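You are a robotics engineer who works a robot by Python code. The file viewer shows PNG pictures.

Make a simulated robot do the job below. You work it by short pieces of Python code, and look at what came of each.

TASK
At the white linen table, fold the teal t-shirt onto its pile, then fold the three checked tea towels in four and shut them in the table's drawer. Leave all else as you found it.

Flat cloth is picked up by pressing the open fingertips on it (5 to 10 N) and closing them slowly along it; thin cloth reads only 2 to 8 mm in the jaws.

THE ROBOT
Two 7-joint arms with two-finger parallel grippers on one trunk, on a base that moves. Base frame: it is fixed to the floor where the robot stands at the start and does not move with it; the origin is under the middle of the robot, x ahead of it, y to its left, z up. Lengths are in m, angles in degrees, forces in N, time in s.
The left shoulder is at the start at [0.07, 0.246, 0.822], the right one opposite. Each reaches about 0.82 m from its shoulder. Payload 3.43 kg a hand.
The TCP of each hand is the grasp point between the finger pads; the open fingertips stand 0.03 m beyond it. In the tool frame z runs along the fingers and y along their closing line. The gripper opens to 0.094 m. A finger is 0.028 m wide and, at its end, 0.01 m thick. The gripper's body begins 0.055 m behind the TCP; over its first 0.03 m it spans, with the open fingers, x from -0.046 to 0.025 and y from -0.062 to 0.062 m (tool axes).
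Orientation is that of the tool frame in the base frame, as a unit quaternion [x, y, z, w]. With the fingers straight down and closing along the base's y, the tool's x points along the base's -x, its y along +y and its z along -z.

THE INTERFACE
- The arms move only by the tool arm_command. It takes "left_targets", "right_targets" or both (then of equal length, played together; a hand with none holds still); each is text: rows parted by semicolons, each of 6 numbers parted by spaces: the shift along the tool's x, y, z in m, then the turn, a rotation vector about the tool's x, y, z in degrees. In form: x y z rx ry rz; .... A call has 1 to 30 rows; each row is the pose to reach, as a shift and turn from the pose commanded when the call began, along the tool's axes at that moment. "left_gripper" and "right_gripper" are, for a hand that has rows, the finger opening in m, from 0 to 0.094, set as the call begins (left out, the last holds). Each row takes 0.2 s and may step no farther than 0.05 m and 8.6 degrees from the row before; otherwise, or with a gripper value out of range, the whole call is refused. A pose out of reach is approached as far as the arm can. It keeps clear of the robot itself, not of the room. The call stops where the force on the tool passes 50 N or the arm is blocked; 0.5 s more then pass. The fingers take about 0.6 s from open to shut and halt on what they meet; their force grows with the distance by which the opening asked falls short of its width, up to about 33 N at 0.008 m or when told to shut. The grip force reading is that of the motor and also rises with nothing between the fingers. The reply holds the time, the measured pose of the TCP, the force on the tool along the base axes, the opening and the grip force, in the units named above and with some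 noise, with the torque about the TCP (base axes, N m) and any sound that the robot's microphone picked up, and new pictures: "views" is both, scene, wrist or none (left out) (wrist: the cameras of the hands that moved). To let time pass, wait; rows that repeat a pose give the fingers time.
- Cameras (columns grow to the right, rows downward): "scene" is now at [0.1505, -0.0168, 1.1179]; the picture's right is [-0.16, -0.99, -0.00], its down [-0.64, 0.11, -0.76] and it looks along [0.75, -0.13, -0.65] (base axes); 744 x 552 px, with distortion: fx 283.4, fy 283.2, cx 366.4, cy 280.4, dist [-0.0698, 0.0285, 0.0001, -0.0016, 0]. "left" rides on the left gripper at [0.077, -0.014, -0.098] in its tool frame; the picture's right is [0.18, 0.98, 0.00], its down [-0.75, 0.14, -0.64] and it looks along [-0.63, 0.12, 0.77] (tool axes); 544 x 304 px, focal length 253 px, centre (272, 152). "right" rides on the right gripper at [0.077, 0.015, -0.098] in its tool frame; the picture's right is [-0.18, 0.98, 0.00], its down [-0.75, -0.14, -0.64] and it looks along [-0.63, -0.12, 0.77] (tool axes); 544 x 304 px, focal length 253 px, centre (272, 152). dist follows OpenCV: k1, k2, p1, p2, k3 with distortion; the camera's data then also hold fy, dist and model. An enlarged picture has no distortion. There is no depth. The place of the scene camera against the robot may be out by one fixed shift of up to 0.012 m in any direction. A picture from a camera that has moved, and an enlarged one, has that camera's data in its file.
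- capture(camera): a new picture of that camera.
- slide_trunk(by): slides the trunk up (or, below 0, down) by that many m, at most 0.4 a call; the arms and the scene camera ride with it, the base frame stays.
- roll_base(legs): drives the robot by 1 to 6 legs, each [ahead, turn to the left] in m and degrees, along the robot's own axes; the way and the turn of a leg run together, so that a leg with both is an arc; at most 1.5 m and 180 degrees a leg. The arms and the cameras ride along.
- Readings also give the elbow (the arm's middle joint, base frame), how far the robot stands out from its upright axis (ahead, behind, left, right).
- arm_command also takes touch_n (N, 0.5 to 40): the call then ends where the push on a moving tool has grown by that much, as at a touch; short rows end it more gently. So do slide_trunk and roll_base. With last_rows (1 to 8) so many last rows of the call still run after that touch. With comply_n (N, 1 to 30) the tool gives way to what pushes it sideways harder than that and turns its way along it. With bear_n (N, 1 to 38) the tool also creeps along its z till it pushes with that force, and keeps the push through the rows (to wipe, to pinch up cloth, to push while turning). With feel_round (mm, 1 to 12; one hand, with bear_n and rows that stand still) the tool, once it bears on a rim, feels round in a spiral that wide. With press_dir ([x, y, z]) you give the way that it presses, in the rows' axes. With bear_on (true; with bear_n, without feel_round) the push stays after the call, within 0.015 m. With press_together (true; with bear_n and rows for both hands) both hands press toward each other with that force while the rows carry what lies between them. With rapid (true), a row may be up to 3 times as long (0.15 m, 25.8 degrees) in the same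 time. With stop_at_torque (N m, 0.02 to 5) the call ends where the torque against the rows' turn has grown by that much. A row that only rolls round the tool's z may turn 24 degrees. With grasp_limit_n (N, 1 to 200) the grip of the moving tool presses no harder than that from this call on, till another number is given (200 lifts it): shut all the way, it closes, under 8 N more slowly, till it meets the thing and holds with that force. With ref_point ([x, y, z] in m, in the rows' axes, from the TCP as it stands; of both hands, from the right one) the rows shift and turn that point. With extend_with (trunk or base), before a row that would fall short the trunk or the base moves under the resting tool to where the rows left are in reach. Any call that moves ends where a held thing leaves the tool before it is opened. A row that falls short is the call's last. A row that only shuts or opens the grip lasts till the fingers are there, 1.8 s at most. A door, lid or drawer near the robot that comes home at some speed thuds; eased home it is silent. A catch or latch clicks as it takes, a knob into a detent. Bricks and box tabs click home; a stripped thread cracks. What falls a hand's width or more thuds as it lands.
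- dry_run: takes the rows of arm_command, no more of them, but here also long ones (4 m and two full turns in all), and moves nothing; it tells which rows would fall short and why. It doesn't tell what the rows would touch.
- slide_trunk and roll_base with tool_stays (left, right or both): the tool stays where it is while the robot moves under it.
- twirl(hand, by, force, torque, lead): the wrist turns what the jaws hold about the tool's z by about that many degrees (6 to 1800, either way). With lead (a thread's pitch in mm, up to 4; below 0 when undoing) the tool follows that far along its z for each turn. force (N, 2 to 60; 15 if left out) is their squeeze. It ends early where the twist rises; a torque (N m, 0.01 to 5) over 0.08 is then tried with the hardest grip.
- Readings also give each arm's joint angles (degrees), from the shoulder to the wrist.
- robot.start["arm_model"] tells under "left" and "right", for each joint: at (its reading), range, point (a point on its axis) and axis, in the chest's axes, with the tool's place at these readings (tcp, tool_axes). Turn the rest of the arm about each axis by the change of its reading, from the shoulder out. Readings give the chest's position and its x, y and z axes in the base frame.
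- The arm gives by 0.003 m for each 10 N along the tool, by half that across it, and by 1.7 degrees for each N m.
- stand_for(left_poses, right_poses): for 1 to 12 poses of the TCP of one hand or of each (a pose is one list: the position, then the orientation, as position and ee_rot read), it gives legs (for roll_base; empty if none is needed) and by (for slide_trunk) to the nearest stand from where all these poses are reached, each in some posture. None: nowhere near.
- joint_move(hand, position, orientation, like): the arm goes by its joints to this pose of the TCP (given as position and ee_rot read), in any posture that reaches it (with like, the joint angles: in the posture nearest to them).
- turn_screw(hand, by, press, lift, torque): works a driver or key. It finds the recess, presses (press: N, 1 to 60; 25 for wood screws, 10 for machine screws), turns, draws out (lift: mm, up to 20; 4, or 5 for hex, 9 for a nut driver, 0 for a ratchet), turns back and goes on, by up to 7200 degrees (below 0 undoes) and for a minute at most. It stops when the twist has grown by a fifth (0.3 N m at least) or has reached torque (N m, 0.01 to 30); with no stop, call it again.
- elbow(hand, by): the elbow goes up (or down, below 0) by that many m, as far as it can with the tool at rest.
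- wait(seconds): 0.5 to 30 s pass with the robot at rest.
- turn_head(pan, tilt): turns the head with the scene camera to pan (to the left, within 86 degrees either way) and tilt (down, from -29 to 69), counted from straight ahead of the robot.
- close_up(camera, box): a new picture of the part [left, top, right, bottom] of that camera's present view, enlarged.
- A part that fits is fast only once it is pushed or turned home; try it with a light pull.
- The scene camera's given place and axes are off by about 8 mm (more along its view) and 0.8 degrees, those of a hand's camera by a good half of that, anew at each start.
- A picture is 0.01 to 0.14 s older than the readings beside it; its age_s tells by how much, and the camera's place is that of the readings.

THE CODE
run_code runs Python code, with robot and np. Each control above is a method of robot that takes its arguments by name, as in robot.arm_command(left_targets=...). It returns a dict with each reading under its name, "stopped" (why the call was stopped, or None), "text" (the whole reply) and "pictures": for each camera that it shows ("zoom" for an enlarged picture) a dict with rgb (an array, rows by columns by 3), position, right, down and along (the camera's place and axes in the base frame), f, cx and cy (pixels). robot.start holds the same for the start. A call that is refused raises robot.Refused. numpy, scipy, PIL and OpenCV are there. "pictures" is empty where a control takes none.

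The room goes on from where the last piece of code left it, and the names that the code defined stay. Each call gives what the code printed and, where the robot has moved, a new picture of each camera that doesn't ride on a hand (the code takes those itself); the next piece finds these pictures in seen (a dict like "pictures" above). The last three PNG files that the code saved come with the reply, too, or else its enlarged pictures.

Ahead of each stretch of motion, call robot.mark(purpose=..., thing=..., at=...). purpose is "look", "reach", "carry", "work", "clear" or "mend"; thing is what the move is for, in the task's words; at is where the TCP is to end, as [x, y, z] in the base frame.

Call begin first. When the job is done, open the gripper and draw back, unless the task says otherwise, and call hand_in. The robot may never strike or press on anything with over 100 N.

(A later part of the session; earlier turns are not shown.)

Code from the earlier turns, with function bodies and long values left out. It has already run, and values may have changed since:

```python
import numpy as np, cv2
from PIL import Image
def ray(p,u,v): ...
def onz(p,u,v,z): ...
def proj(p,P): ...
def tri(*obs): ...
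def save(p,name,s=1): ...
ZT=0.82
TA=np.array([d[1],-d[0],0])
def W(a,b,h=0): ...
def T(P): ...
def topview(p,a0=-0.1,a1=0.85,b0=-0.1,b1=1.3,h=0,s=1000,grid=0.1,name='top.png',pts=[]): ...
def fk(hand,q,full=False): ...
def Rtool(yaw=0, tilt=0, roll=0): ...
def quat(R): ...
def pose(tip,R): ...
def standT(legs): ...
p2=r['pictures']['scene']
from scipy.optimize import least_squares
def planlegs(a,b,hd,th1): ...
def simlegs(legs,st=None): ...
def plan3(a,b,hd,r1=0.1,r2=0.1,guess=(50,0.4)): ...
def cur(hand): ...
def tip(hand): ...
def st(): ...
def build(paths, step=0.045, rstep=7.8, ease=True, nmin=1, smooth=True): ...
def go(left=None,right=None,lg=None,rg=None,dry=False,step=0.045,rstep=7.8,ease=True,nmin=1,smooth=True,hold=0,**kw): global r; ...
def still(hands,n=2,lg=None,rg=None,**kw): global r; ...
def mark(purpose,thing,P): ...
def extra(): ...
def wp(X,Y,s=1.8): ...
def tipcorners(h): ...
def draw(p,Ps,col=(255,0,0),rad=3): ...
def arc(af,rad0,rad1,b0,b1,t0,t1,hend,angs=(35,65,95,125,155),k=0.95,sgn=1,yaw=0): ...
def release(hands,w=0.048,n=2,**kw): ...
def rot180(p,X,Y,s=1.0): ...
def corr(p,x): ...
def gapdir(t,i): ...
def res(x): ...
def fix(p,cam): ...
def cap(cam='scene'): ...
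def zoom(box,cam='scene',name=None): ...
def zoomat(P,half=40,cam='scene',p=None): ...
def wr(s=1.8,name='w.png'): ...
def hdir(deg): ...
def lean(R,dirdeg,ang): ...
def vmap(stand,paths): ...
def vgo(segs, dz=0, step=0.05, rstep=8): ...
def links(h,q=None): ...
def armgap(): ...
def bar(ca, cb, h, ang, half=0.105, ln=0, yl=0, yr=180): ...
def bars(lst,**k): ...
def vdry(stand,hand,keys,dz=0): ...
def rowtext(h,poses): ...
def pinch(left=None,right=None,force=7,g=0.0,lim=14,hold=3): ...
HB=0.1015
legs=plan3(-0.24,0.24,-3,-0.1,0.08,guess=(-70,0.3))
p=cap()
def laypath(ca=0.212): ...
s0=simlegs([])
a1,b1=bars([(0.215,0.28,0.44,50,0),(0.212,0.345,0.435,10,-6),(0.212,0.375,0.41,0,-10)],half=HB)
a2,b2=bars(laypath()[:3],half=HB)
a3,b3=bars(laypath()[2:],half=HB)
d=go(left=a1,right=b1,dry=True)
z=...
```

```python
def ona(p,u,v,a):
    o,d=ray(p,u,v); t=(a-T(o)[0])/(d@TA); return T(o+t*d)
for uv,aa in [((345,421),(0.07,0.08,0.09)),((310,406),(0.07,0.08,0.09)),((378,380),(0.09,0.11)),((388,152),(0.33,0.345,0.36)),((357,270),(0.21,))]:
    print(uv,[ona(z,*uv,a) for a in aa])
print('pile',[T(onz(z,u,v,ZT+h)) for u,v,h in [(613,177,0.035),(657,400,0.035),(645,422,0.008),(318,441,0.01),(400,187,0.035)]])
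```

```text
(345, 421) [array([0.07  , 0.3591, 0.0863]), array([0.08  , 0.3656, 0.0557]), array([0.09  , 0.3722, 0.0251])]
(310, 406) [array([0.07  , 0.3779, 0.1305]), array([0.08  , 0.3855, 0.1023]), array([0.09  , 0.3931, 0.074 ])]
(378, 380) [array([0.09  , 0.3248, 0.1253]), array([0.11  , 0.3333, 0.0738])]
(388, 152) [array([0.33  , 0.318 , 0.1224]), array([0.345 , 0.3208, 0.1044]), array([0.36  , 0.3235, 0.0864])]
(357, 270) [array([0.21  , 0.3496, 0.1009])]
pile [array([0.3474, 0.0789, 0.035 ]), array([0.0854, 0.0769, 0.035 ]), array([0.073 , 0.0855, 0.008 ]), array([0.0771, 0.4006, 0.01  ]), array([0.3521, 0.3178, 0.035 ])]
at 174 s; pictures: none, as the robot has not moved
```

```python
a1,b1=bars([(0.212,0.41,0.38,0,-12),(0.212,0.385,0.35,0,-15),(0.212,0.31,0.318,0,-21),(0.212,0.235,0.255,0,-28)],half=HB)
d=go(left=a1,right=b1,dry=True)
if 'every row' in d['text']:
    go(left=a1,right=b1,step=0.03)
    st(); print('gap',armgap()); wr(1.4); z=zoomat(W(0.2,0.3,0.1),110); save(z,'z1.png')
```

```text
8 rows: every row is in reach
left tip [0.3132 0.2343 0.2549] zdir [-0.    0.47 -0.88] w 0.0078 gf 11.2 F [-0.4, 0.2, -1.2] q [105.0, -7.5, 70.8, 49.8, -27.7, -137.7, -71.5] elb [0.11 0.4  0.47]
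right tip [0.1096 0.2357 0.2545] zdir [ 0.    0.47 -0.88] w 0.0078 gf 12.8 F [0.6, -1.1, 0.2] q [144.2, 25.7, 47.7, 126.5, -23.1, -37.8, 62.0] elb [-0.03 -0.13  0.62]
t 177.2 stopped None base [-0.2481  0.2408 -4.3454] chest z 1.227
gap 0.061584196082935305
at 179 s; pictures: scene, w.png, z1.png
```

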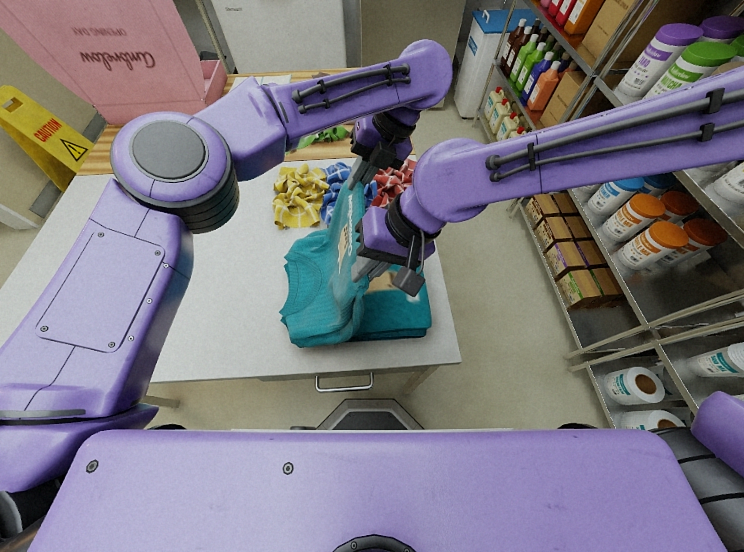

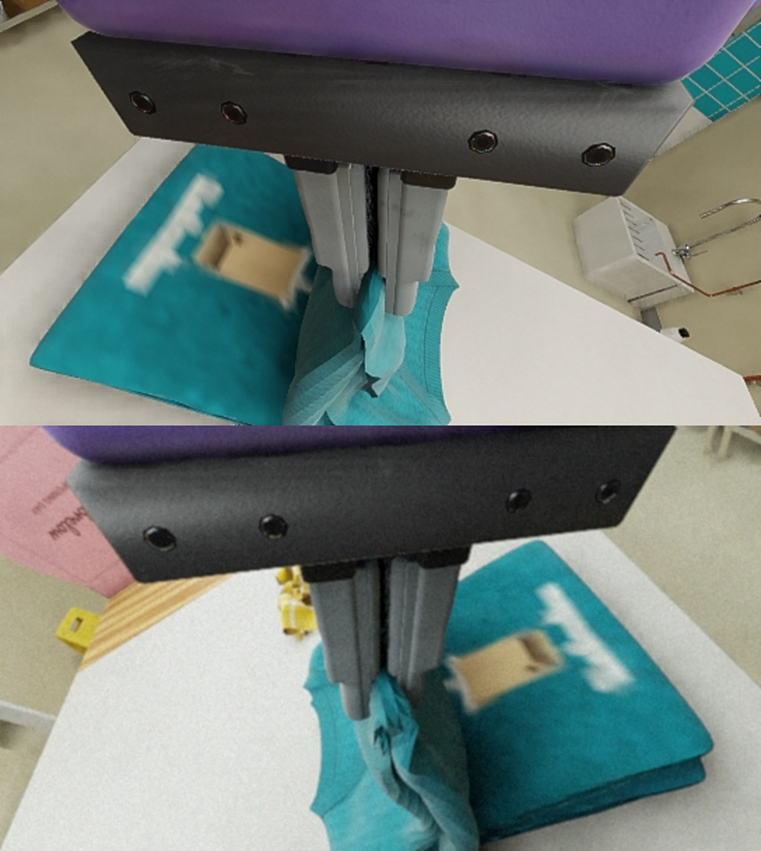

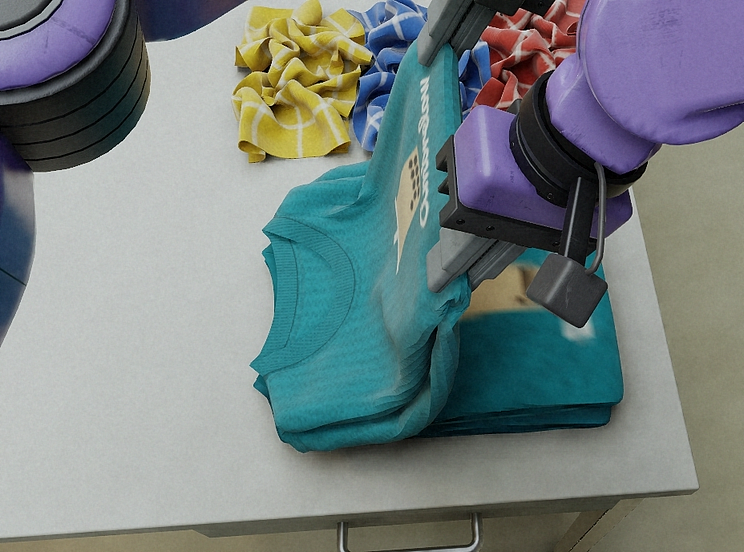

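```python
r=robot.roll_base(legs=[[0.04,-32]],tool_stays='both')
st()
a1,b1=bars([(0.215,0.15,0.17,0,-35),(0.216,0.102,0.072,0,-42)],half=HB)
d=go(left=a1,right=b1,dry=True)
if 'every row' in d['text']:
    go(left=a1,right=b1,step=0.035)
    st(); print('gap',armgap()); wr(1.4); z=zoomat(W(0.21,0.24,0.05),110); save(z,'z1.png')
```

```text
left tip [0.3138 0.2336 0.2548] zdir [ 0.    0.47 -0.88] w 0.0078 gf 11.0 F [-1.3, -0.3, -1.4] q [125.8, 51.4, 54.7, 108.9, -23.8, -134.3, -45.4] elb [0.26 0.46 0.51]
right tip [0.1107 0.2349 0.2543] zdir [ 0.    0.47 -0.88] w 0.0078 gf 12.1 F [-0.1, -0.9, -0.7] q [129.3, -3.8, 70.2, 103.7, -16.8, -49.3, 54.4] elb [-0.09 -0.11  0.58]
t 186.8 stopped None base [ -0.2102   0.226  -36.1454] chest z 1.2266
7 rows: every row is in reach
left tip [0.317  0.1024 0.0726] zdir [-0.    0.67 -0.74] w 0.0078 gf 11.7 F [-1.4, -0.1, -1.0] q [91.1, 11.2, 54.6, 62.0, -31.5, -126.9, -52.9] elb [0.25 0.24 0.4 ]
right tip [0.1139 0.1014 0.0722] zdir [-0.    0.66 -0.75] w 0.0078 gf 12.4 F [0.0, -1.0, 0.4] q [95.2, 16.8, 56.4, 100.3, -28.8, -42.3, 20.4] elb [-0.1  -0.23  0.42]
t 189.2 stopped None base [ -0.2102   0.226  -36.1454] chest z 1.2268
gap 0.08335007932763425
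at 189 s; pictures: scene, w.png, z1.png
```

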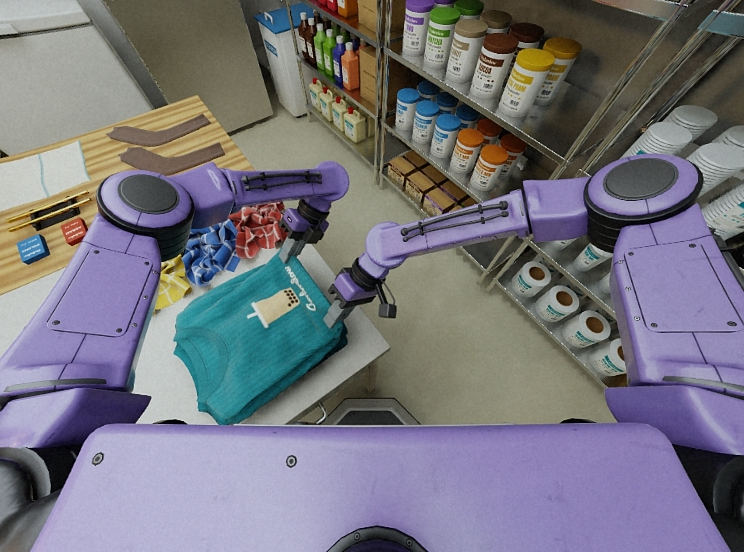

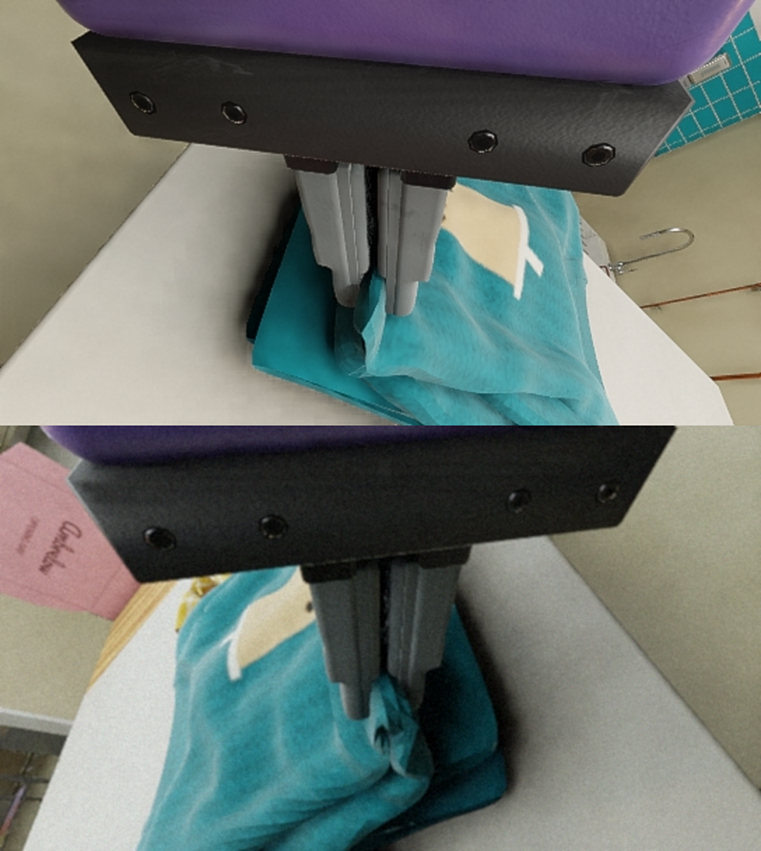

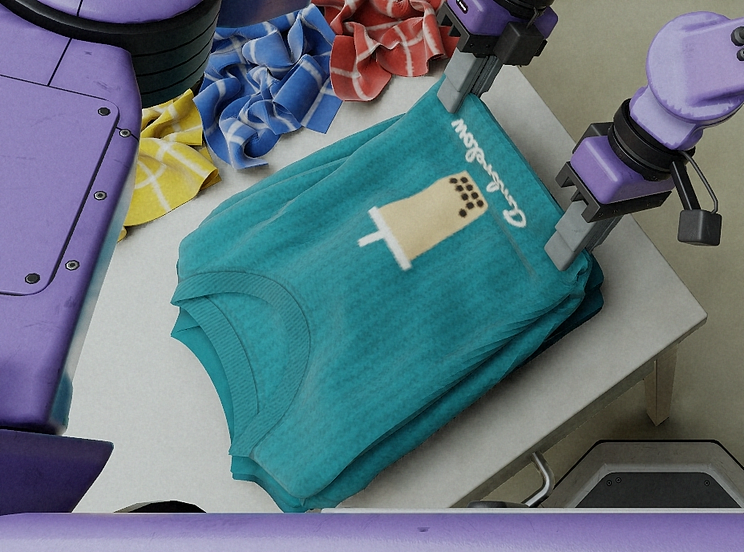

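```python
a1,b1=bars([(0.216,0.101,0.062,0,-45)],half=HB)
d=go(left=a1,right=b1,dry=True)
if 'every row' in d['text']: go(left=a1,right=b1)
mark("clear","teal t-shirt",W(0.32,0.1,0.22))
release(['left','right'],0.026,n=1)
a1,b1=bars([(0.216,0.085,0.086,0,-42),(0.216,0.075,0.13,0,-30),(0.216,0.085,0.19,0,-12)],half=HB)
d=go(left=a1,right=b1,dry=True)
if 'every row' in d['text']: go(left=a1,right=b1,step=0.04)
st(); print('gap',armgap()); z=zoomat(W(0.21,0.24,0.05),110); save(z,'z1.png'); topview(z,a0=-0.02,a1=0.48,b0=-0.02,b1=0.55,s=1600,h=0.055,grid=0.05)
```

```text
1 rows: every row is in reach
6 rows: every row is in reach
left tip [0.3175 0.0846 0.1899] zdir [ 0.    0.21 -0.98] w 0.0258 gf 0.1 F [0.2, -0.1, -0.9] q [105.4, 37.4, 70.0, 92.9, -42.8, -110.7, -56.0] elb [0.28 0.37 0.46]
right tip [0.114  0.0851 0.1897] zdir [ 0.    0.21 -0.98] w 0.0258 gf 0.0 F [-0.2, -0.8, -0.1] q [131.8, 2.4, 55.4, 108.6, -25.3, -53.6, 50.0] elb [-0.11 -0.14  0.59]
t 192.9 stopped None base [ -0.2102   0.226  -36.1454] chest z 1.227
gap 0.08345856934341048
at 193 s; pictures: scene, z1.png, top.png
```

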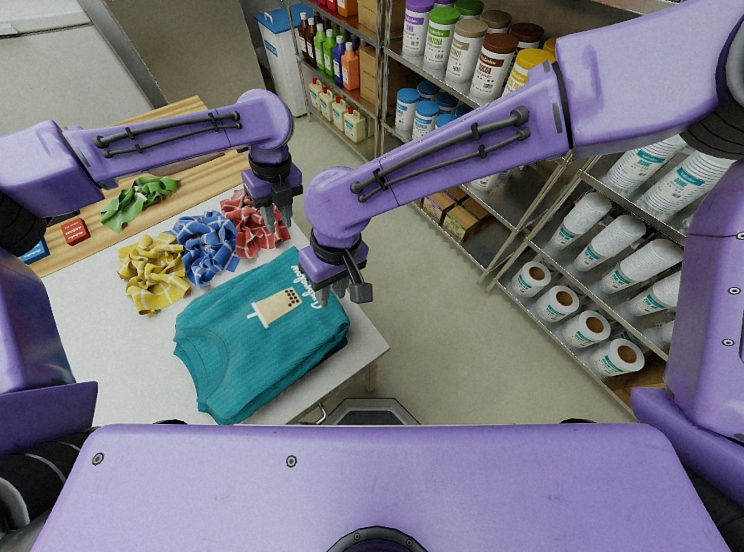

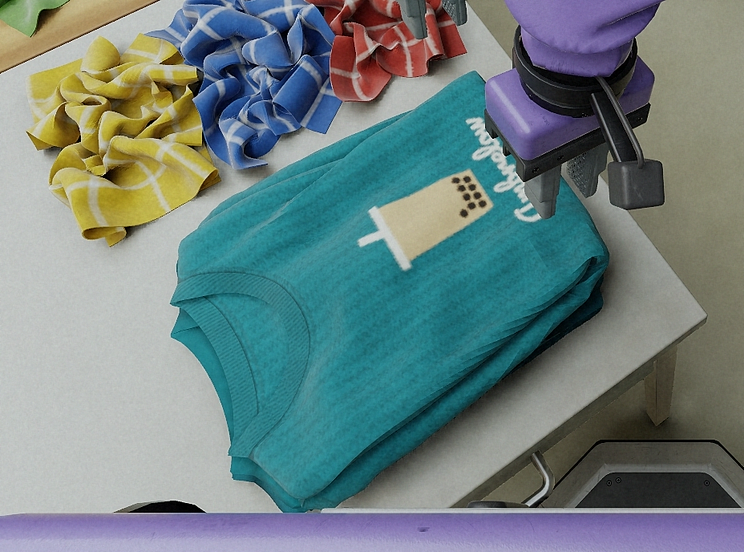

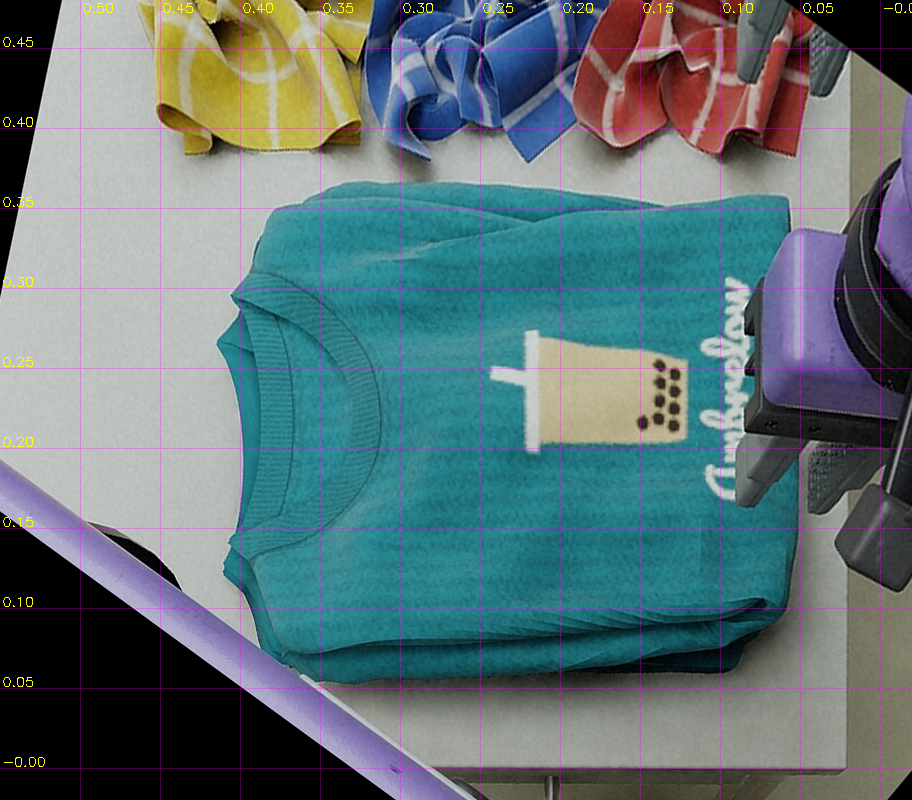

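```python
TV={}
for nm,c in [('y',(0.55,0.40)),('b',(0.54,0.25)),('r',(0.54,0.09))]:
    TV[nm]=[zoomat(W(c[0],c[1],0.03),45)]
save(TV['y'][0],'z1.png',1.5);save(TV['b'][0],'z2.png',1.5);save(TV['r'][0],'z3.png',1.5)
```

```text
at 193 s; pictures: z1.png, z2.png, z3.png
```

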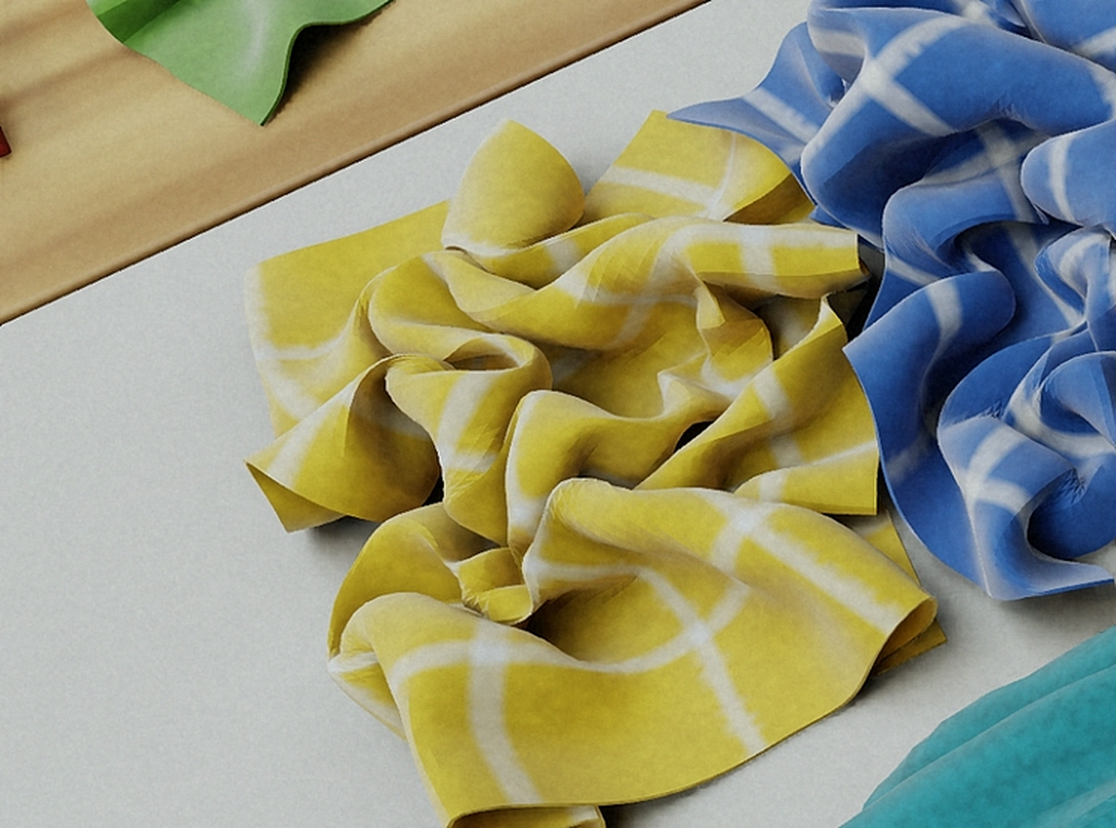

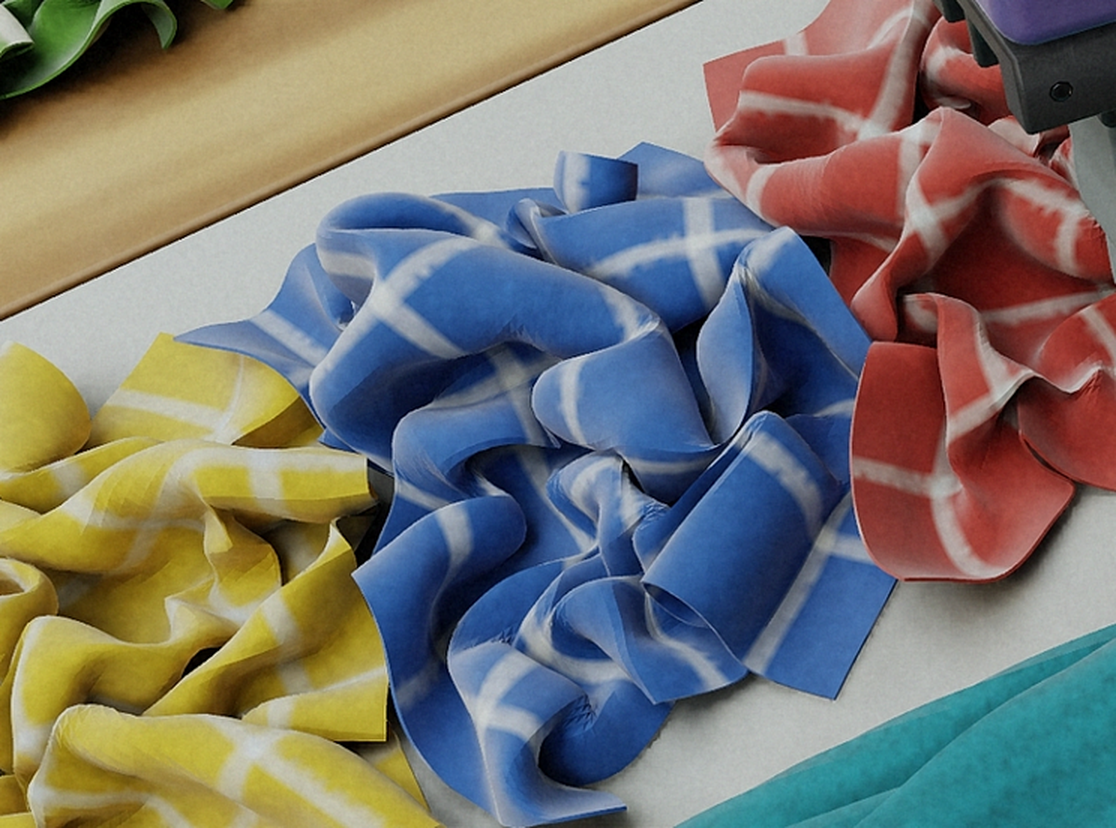

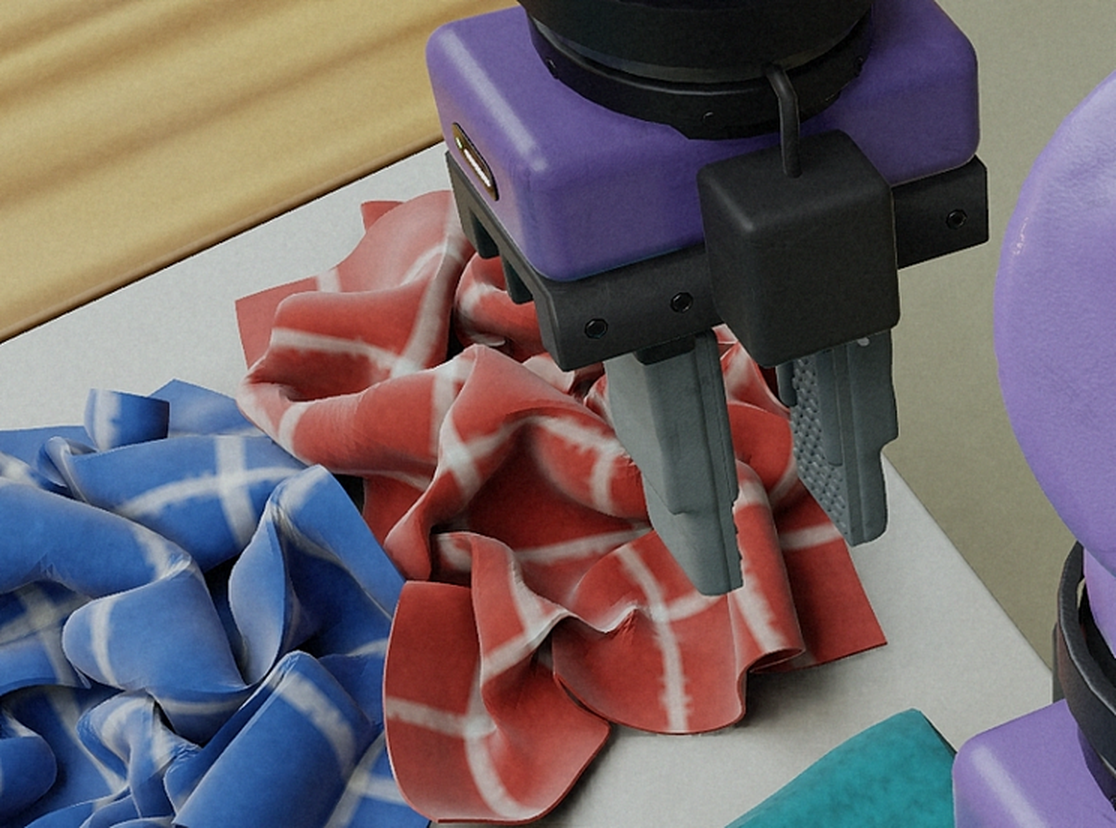

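```python
zb1=zoom([300,360,440,440],name='z1.png'); wr(1.6)
im=Image.fromarray(p2['rgb'][360:440,300:440]).resize((140*6,80*6),Image.BICUBIC); im.save('z2.png')
print(r['stands out'],r['head pan, tilt'])
```

```text
[0.61, 0.27, 0.48, 0.32] [0.0, 62.1]
at 193 s; pictures: z1.png, w.png, z2.png
```

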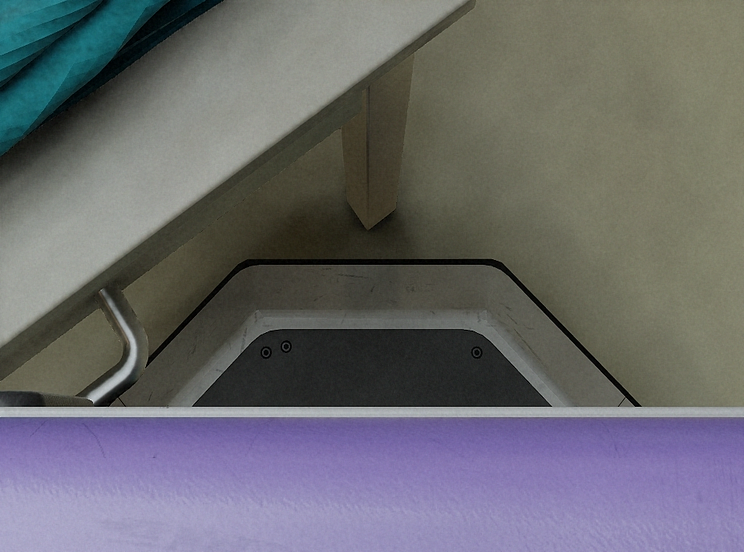

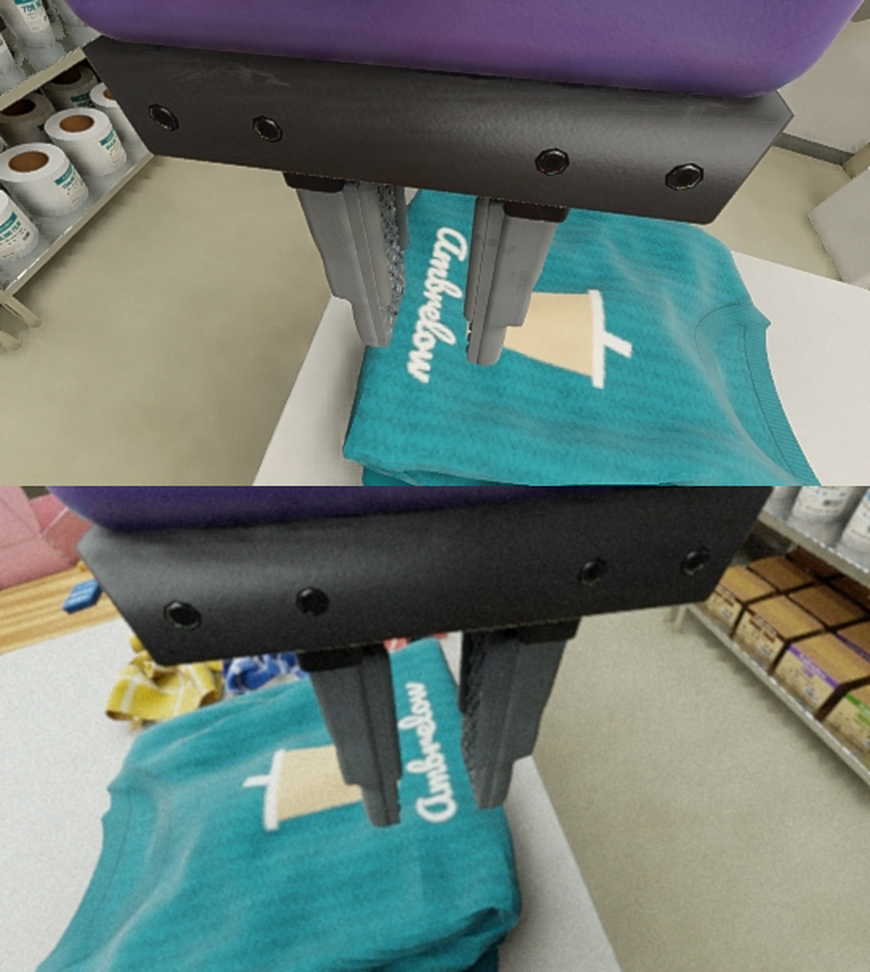

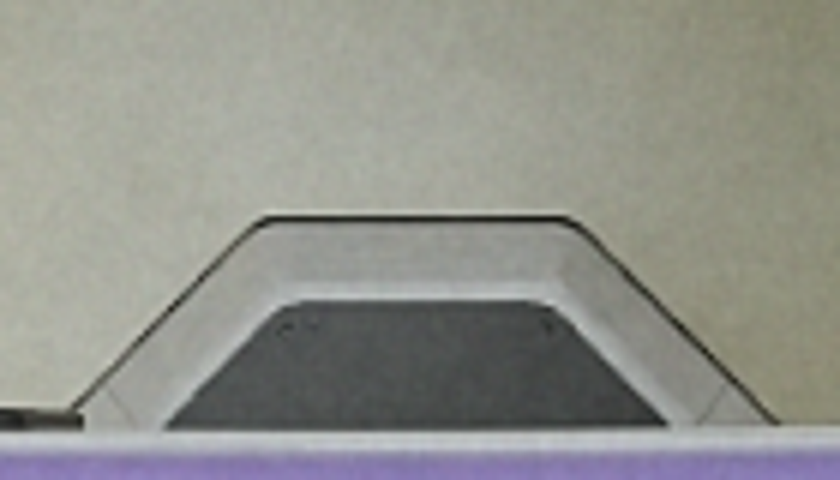

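```python
LEG=T(onz(zb1,369,230,0))[:2]; print(LEG,T(onz(zb1,396,210,0)),T(onz(zb1,346,204,0)), np.linalg.norm(LEG-simlegs([])[:2]))
def trace(legs,n=8):
    out=[]
    for i,(s,t) in enumerate(legs):
        for f in np.linspace(0,1,n+1)[1:]: out.append(simlegs(legs[:i]+[[s*f,t*f]]))
    return np.array(out)
legs=[[-0.05,0.0]]
st_=r['robot x, y, heading']
def plan3b(pre,a,b,hd,r1,r2,guess):
    h0=simlegs(pre)[2]
    def L(v):
        t2=hd-h0-v[0]
        return pre+[[float(r1*abs(np.radians(v[0]))),float(v[0])],[float(v[1]),0.0],[float(r2*abs(np.radians(t2))),float(t2)]]
    s=least_squares(lambda v: simlegs(L(v))[:2]-np.array([a,b]),guess); return L(s.x)
legs=plan3b([[-0.045,0.0]],-0.12,0.37,-15,0.0,0.04,(75,0.15)); tr_=trace(legs)
print(legs,tr_[-1],np.linalg.norm(tr_[:,:2]-LEG,axis=1).round(3))
```

```text
[0.0314 0.0521] [ 0.0305  0.021  -0.82  ] [ 0.0627  0.056  -0.82  ] 0.29769195662103454
[[-0.045, 0.0], [0.0, 86.83503384582859], [0.13459242760148726, 0.0], [0.04586002103092484, -65.68964133632969]] [ -0.12   0.37 -15.  ] [0.303 0.309 0.315 0.32  0.326 0.331 0.337 0.343 0.343 0.343 0.343 0.343 0.343 0.343 0.343 0.343 0.342 0.342 0.343 0.345 0.348 0.351 0.355 0.36
 0.362 0.363 0.363 0.362 0.36  0.358 0.356 0.352]
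at 193 s; pictures: none, as the robot has not moved
```

```python
legs=plan3b([[-0.045,0.0]],-0.135,0.365,-15,0.0,0.04,(75,0.15))
mark("reach","red checked tea towel",W(0.43,0.17,0.06))
r=robot.roll_base(legs=legs); print(r['stopped'])
r=robot.slide_trunk(by=-0.06)
st()
for nm,c in [('y',(0.55,0.40)),('b',(0.54,0.25)),('r',(0.54,0.09))]:
    TV[nm].append(zoomat(W(c[0],c[1],0.03),50))
save(TV['r'][1],'z1.png',1.5); wr(1.6)
```

```text
None
left tip [0.4062 0.4374 0.1309] zdir [-0.08  0.19 -0.98] w 0.0258 gf 0.0 F [-0.2, -0.2, -0.1] q [105.8, 37.4, 69.6, 92.8, -42.5, -110.6, -56.2] elb [0.26 0.68 0.4 ]
right tip [0.2177 0.3592 0.1307] zdir [-0.08  0.19 -0.98] w 0.0258 gf 0.1 F [-0.3, -0.8, 0.4] q [132.1, 2.5, 55.3, 108.7, -25.0, -53.6, 49.8] elb [0.1  0.07 0.53]
t 203.0 stopped None base [ -0.1349   0.369  -13.6454] chest z 1.1667
at 203 s; pictures: scene, z1.png, w.png
```

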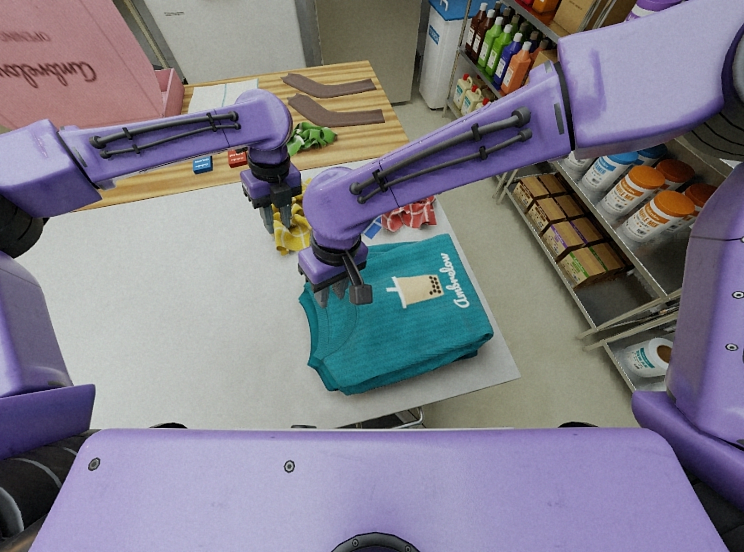

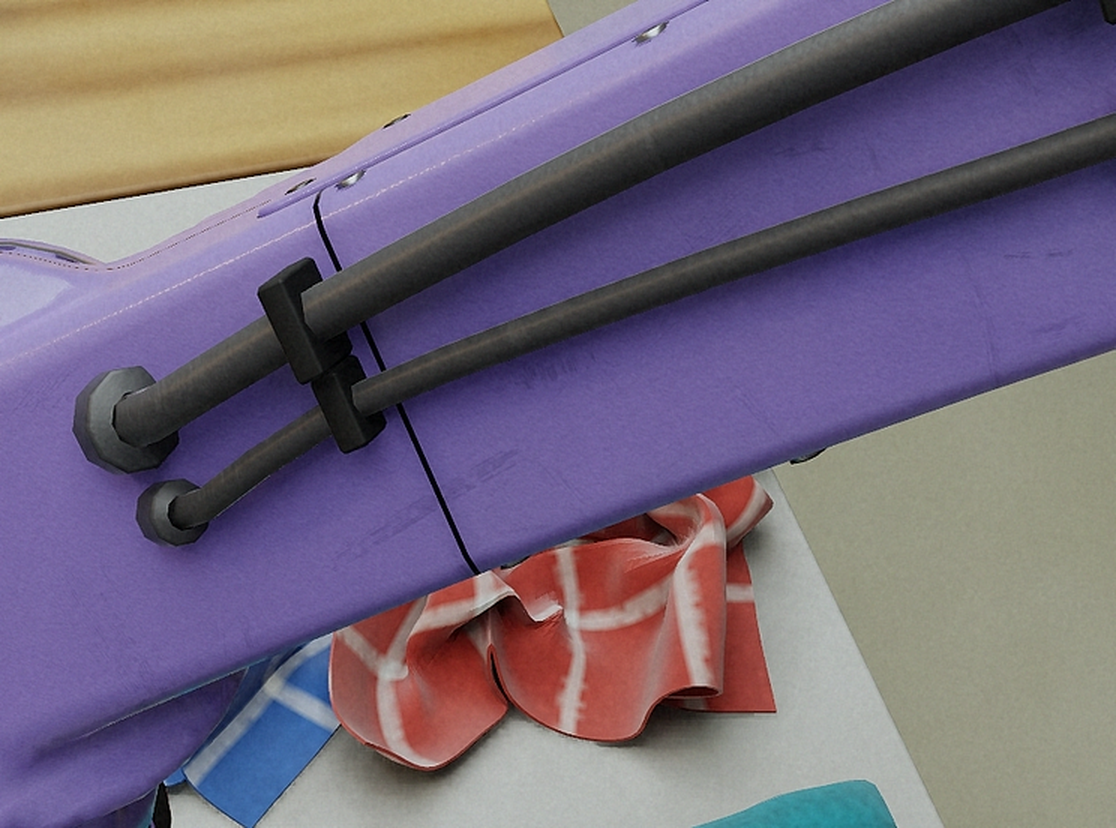

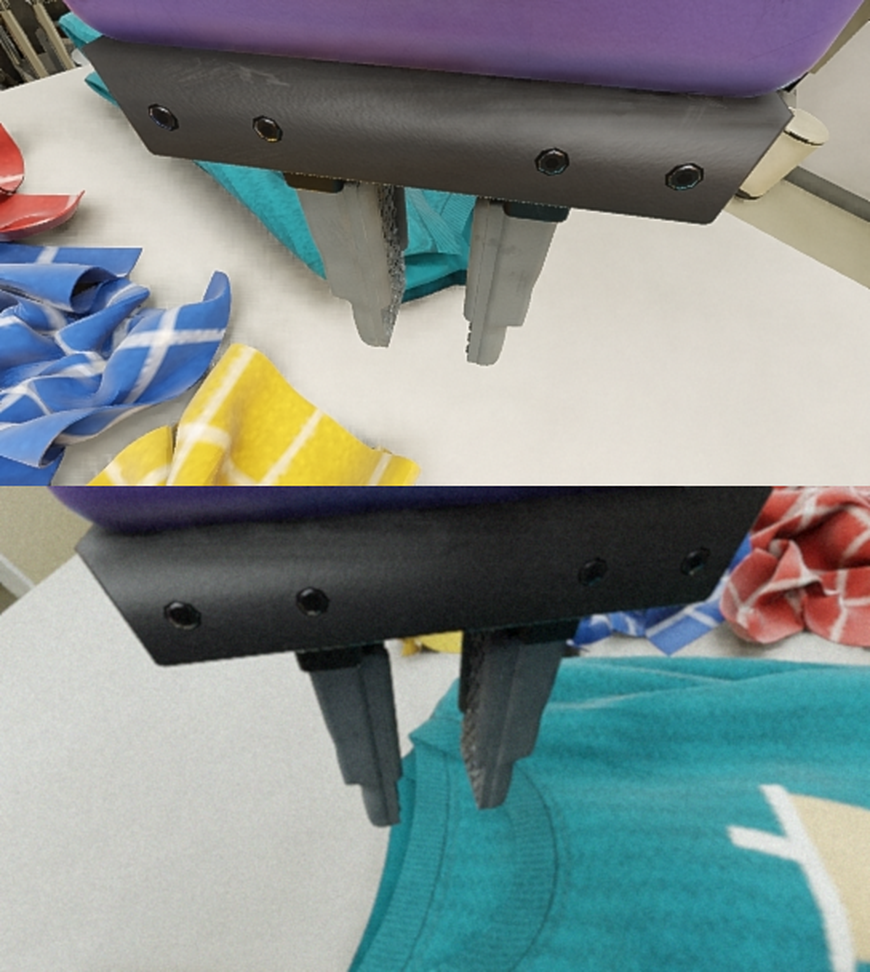

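```python
zA=zoomat(W(0.44,0.11,0.02),22); zB=zoom([444,130,544,220],'left'); zC=zoom([0,170,120,260],'right')
save(zA,'z1.png',1.5); save(zB['rgb'][::-1,::-1],'z2.png',2); save(zC['rgb'][::-1,::-1],'z3.png',2)
```

```text
at 203 s; pictures: z1.png, z2.png, z3.png
```

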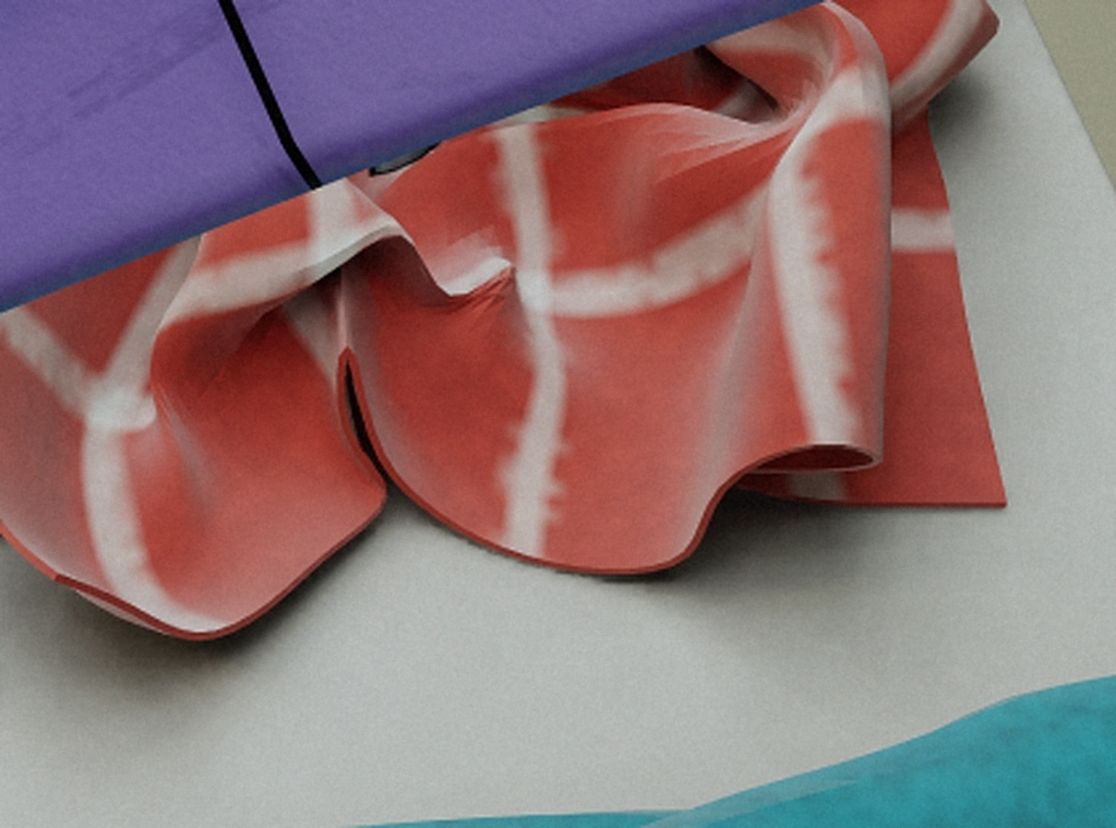

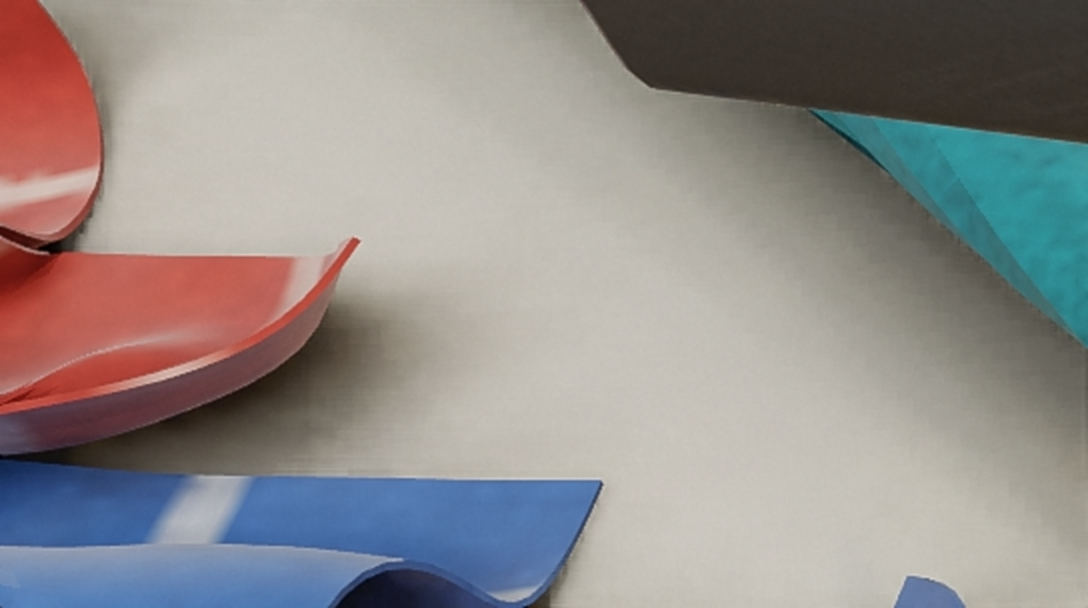

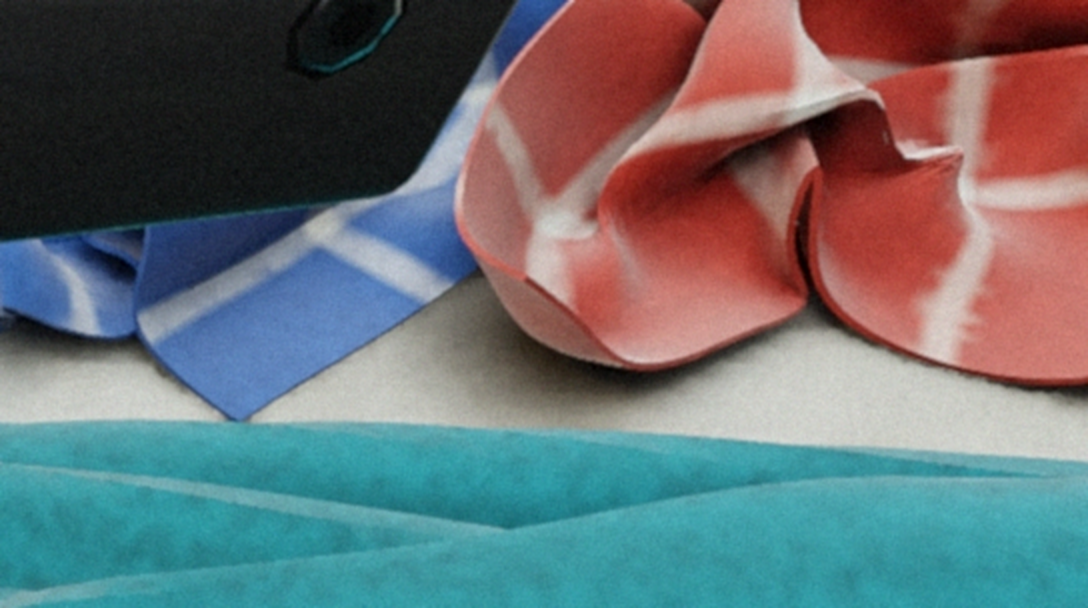

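```python
def S(p,X,Y,s=1.5): return (p,X/s,Y/s)
def tri3(*o):
    X,e=tri(*o); print(T(X),np.round(e,4)); return T(X)
cL=tri3(S(zA,55,577),rot180(zB,358,239,2),rot180(zC,526,280,2))
tri3(S(zA,200,637),rot180(zB,300,257,2),rot180(zC,645,368,2))
tri3(S(zA,110,410),rot180(zC,545,222,2))
tri3(S(TV['r'][0],385,708),rot180(zC,492,108,2))
cR=tri3(S(zA,1005,504),S(TV['r'][0],886,643))
tri3(S(zA,880,460),S(TV['r'][0],805,653))
tri3(S(zA,820,446),S(TV['r'][0],765,652))
print(T(onz(*S(zA,1005,504),ZT+0.002)),T(onz(*S(zA,952,230),ZT+0.002)),T(onz(*S(zA,820,503),ZT+0.002)))
topview(zA,a0=0.38,a1=0.56,b0=0.0,b1=0.22,s=4000,h=0.002,grid=0.02)
```

```text
[0.4204 0.1923 0.0323] [0.001  0.0012 0.0005]
[0.4222 0.1678 0.0108] [0.0009 0.0003 0.0008]
[0.4702 0.1693 0.005 ] [0.0015 0.0015]
[0.4745 0.1856 0.0287] [0.0011 0.0011]
[ 0.428   0.0436 -0.0032] [0.0006 0.0006]
[0.4219 0.0698 0.0202] [0.0001 0.0001]
[0.4201 0.0812 0.0301] [0.0009 0.0009]
[0.4235 0.0465 0.002 ] [0.4744 0.036  0.002 ] [0.4301 0.0724 0.002 ]
at 203 s; pictures: top.png
```

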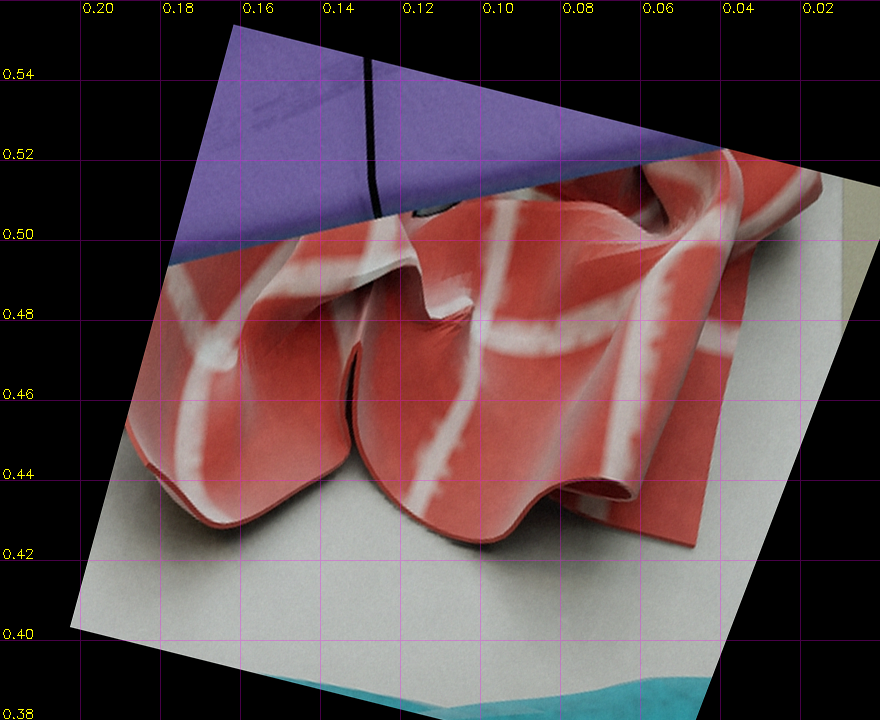

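```python
RLg=lean(Rtool(-180),-90,20); RRg=Rtool(90)
Lp=[(W(0.42,0.30,0.125),lean(Rtool(-172),-90,8)),(W(0.433,0.212,0.085),RLg),(W(0.434,0.198,0.052),RLg)]
Rp=[(W(0.33,0.14,0.135),Rtool(60)),(W(0.435,0.055,0.10),Rtool(85)),(W(0.446,0.05,0.045),RRg)]
d=go(left=Lp,right=Rp,dry=True)
if 'every row' in d['text']:
    go(left=Lp,right=Rp,lg=0.028,rg=0.036)
    st(); print('gap',armgap()); wr(1.8)
```

```text
12 rows: every row is in reach
left tip [0.4338 0.1976 0.0514] zdir [-0.   -0.34 -0.94] w 0.0288 gf 0.1 F [0.5, 1.2, 0.4] q [82.8, 14.3, 85.6, 67.3, -64.7, -74.7, -94.4] elb [0.28 0.57 0.31]
right tip [0.4464 0.0499 0.0444] zdir [ 0.  0. -1.] w 0.0357 gf 0.0 F [-0.5, 0.0, 0.4] q [98.1, 17.5, 55.6, 55.1, -40.4, -82.0, -49.8] elb [ 0.13 -0.02  0.37]
t 206.1 stopped None base [ -0.1349   0.369  -13.6454] chest z 1.1676
gap 0.055417627403049924
at 206 s; pictures: scene, w.png
```

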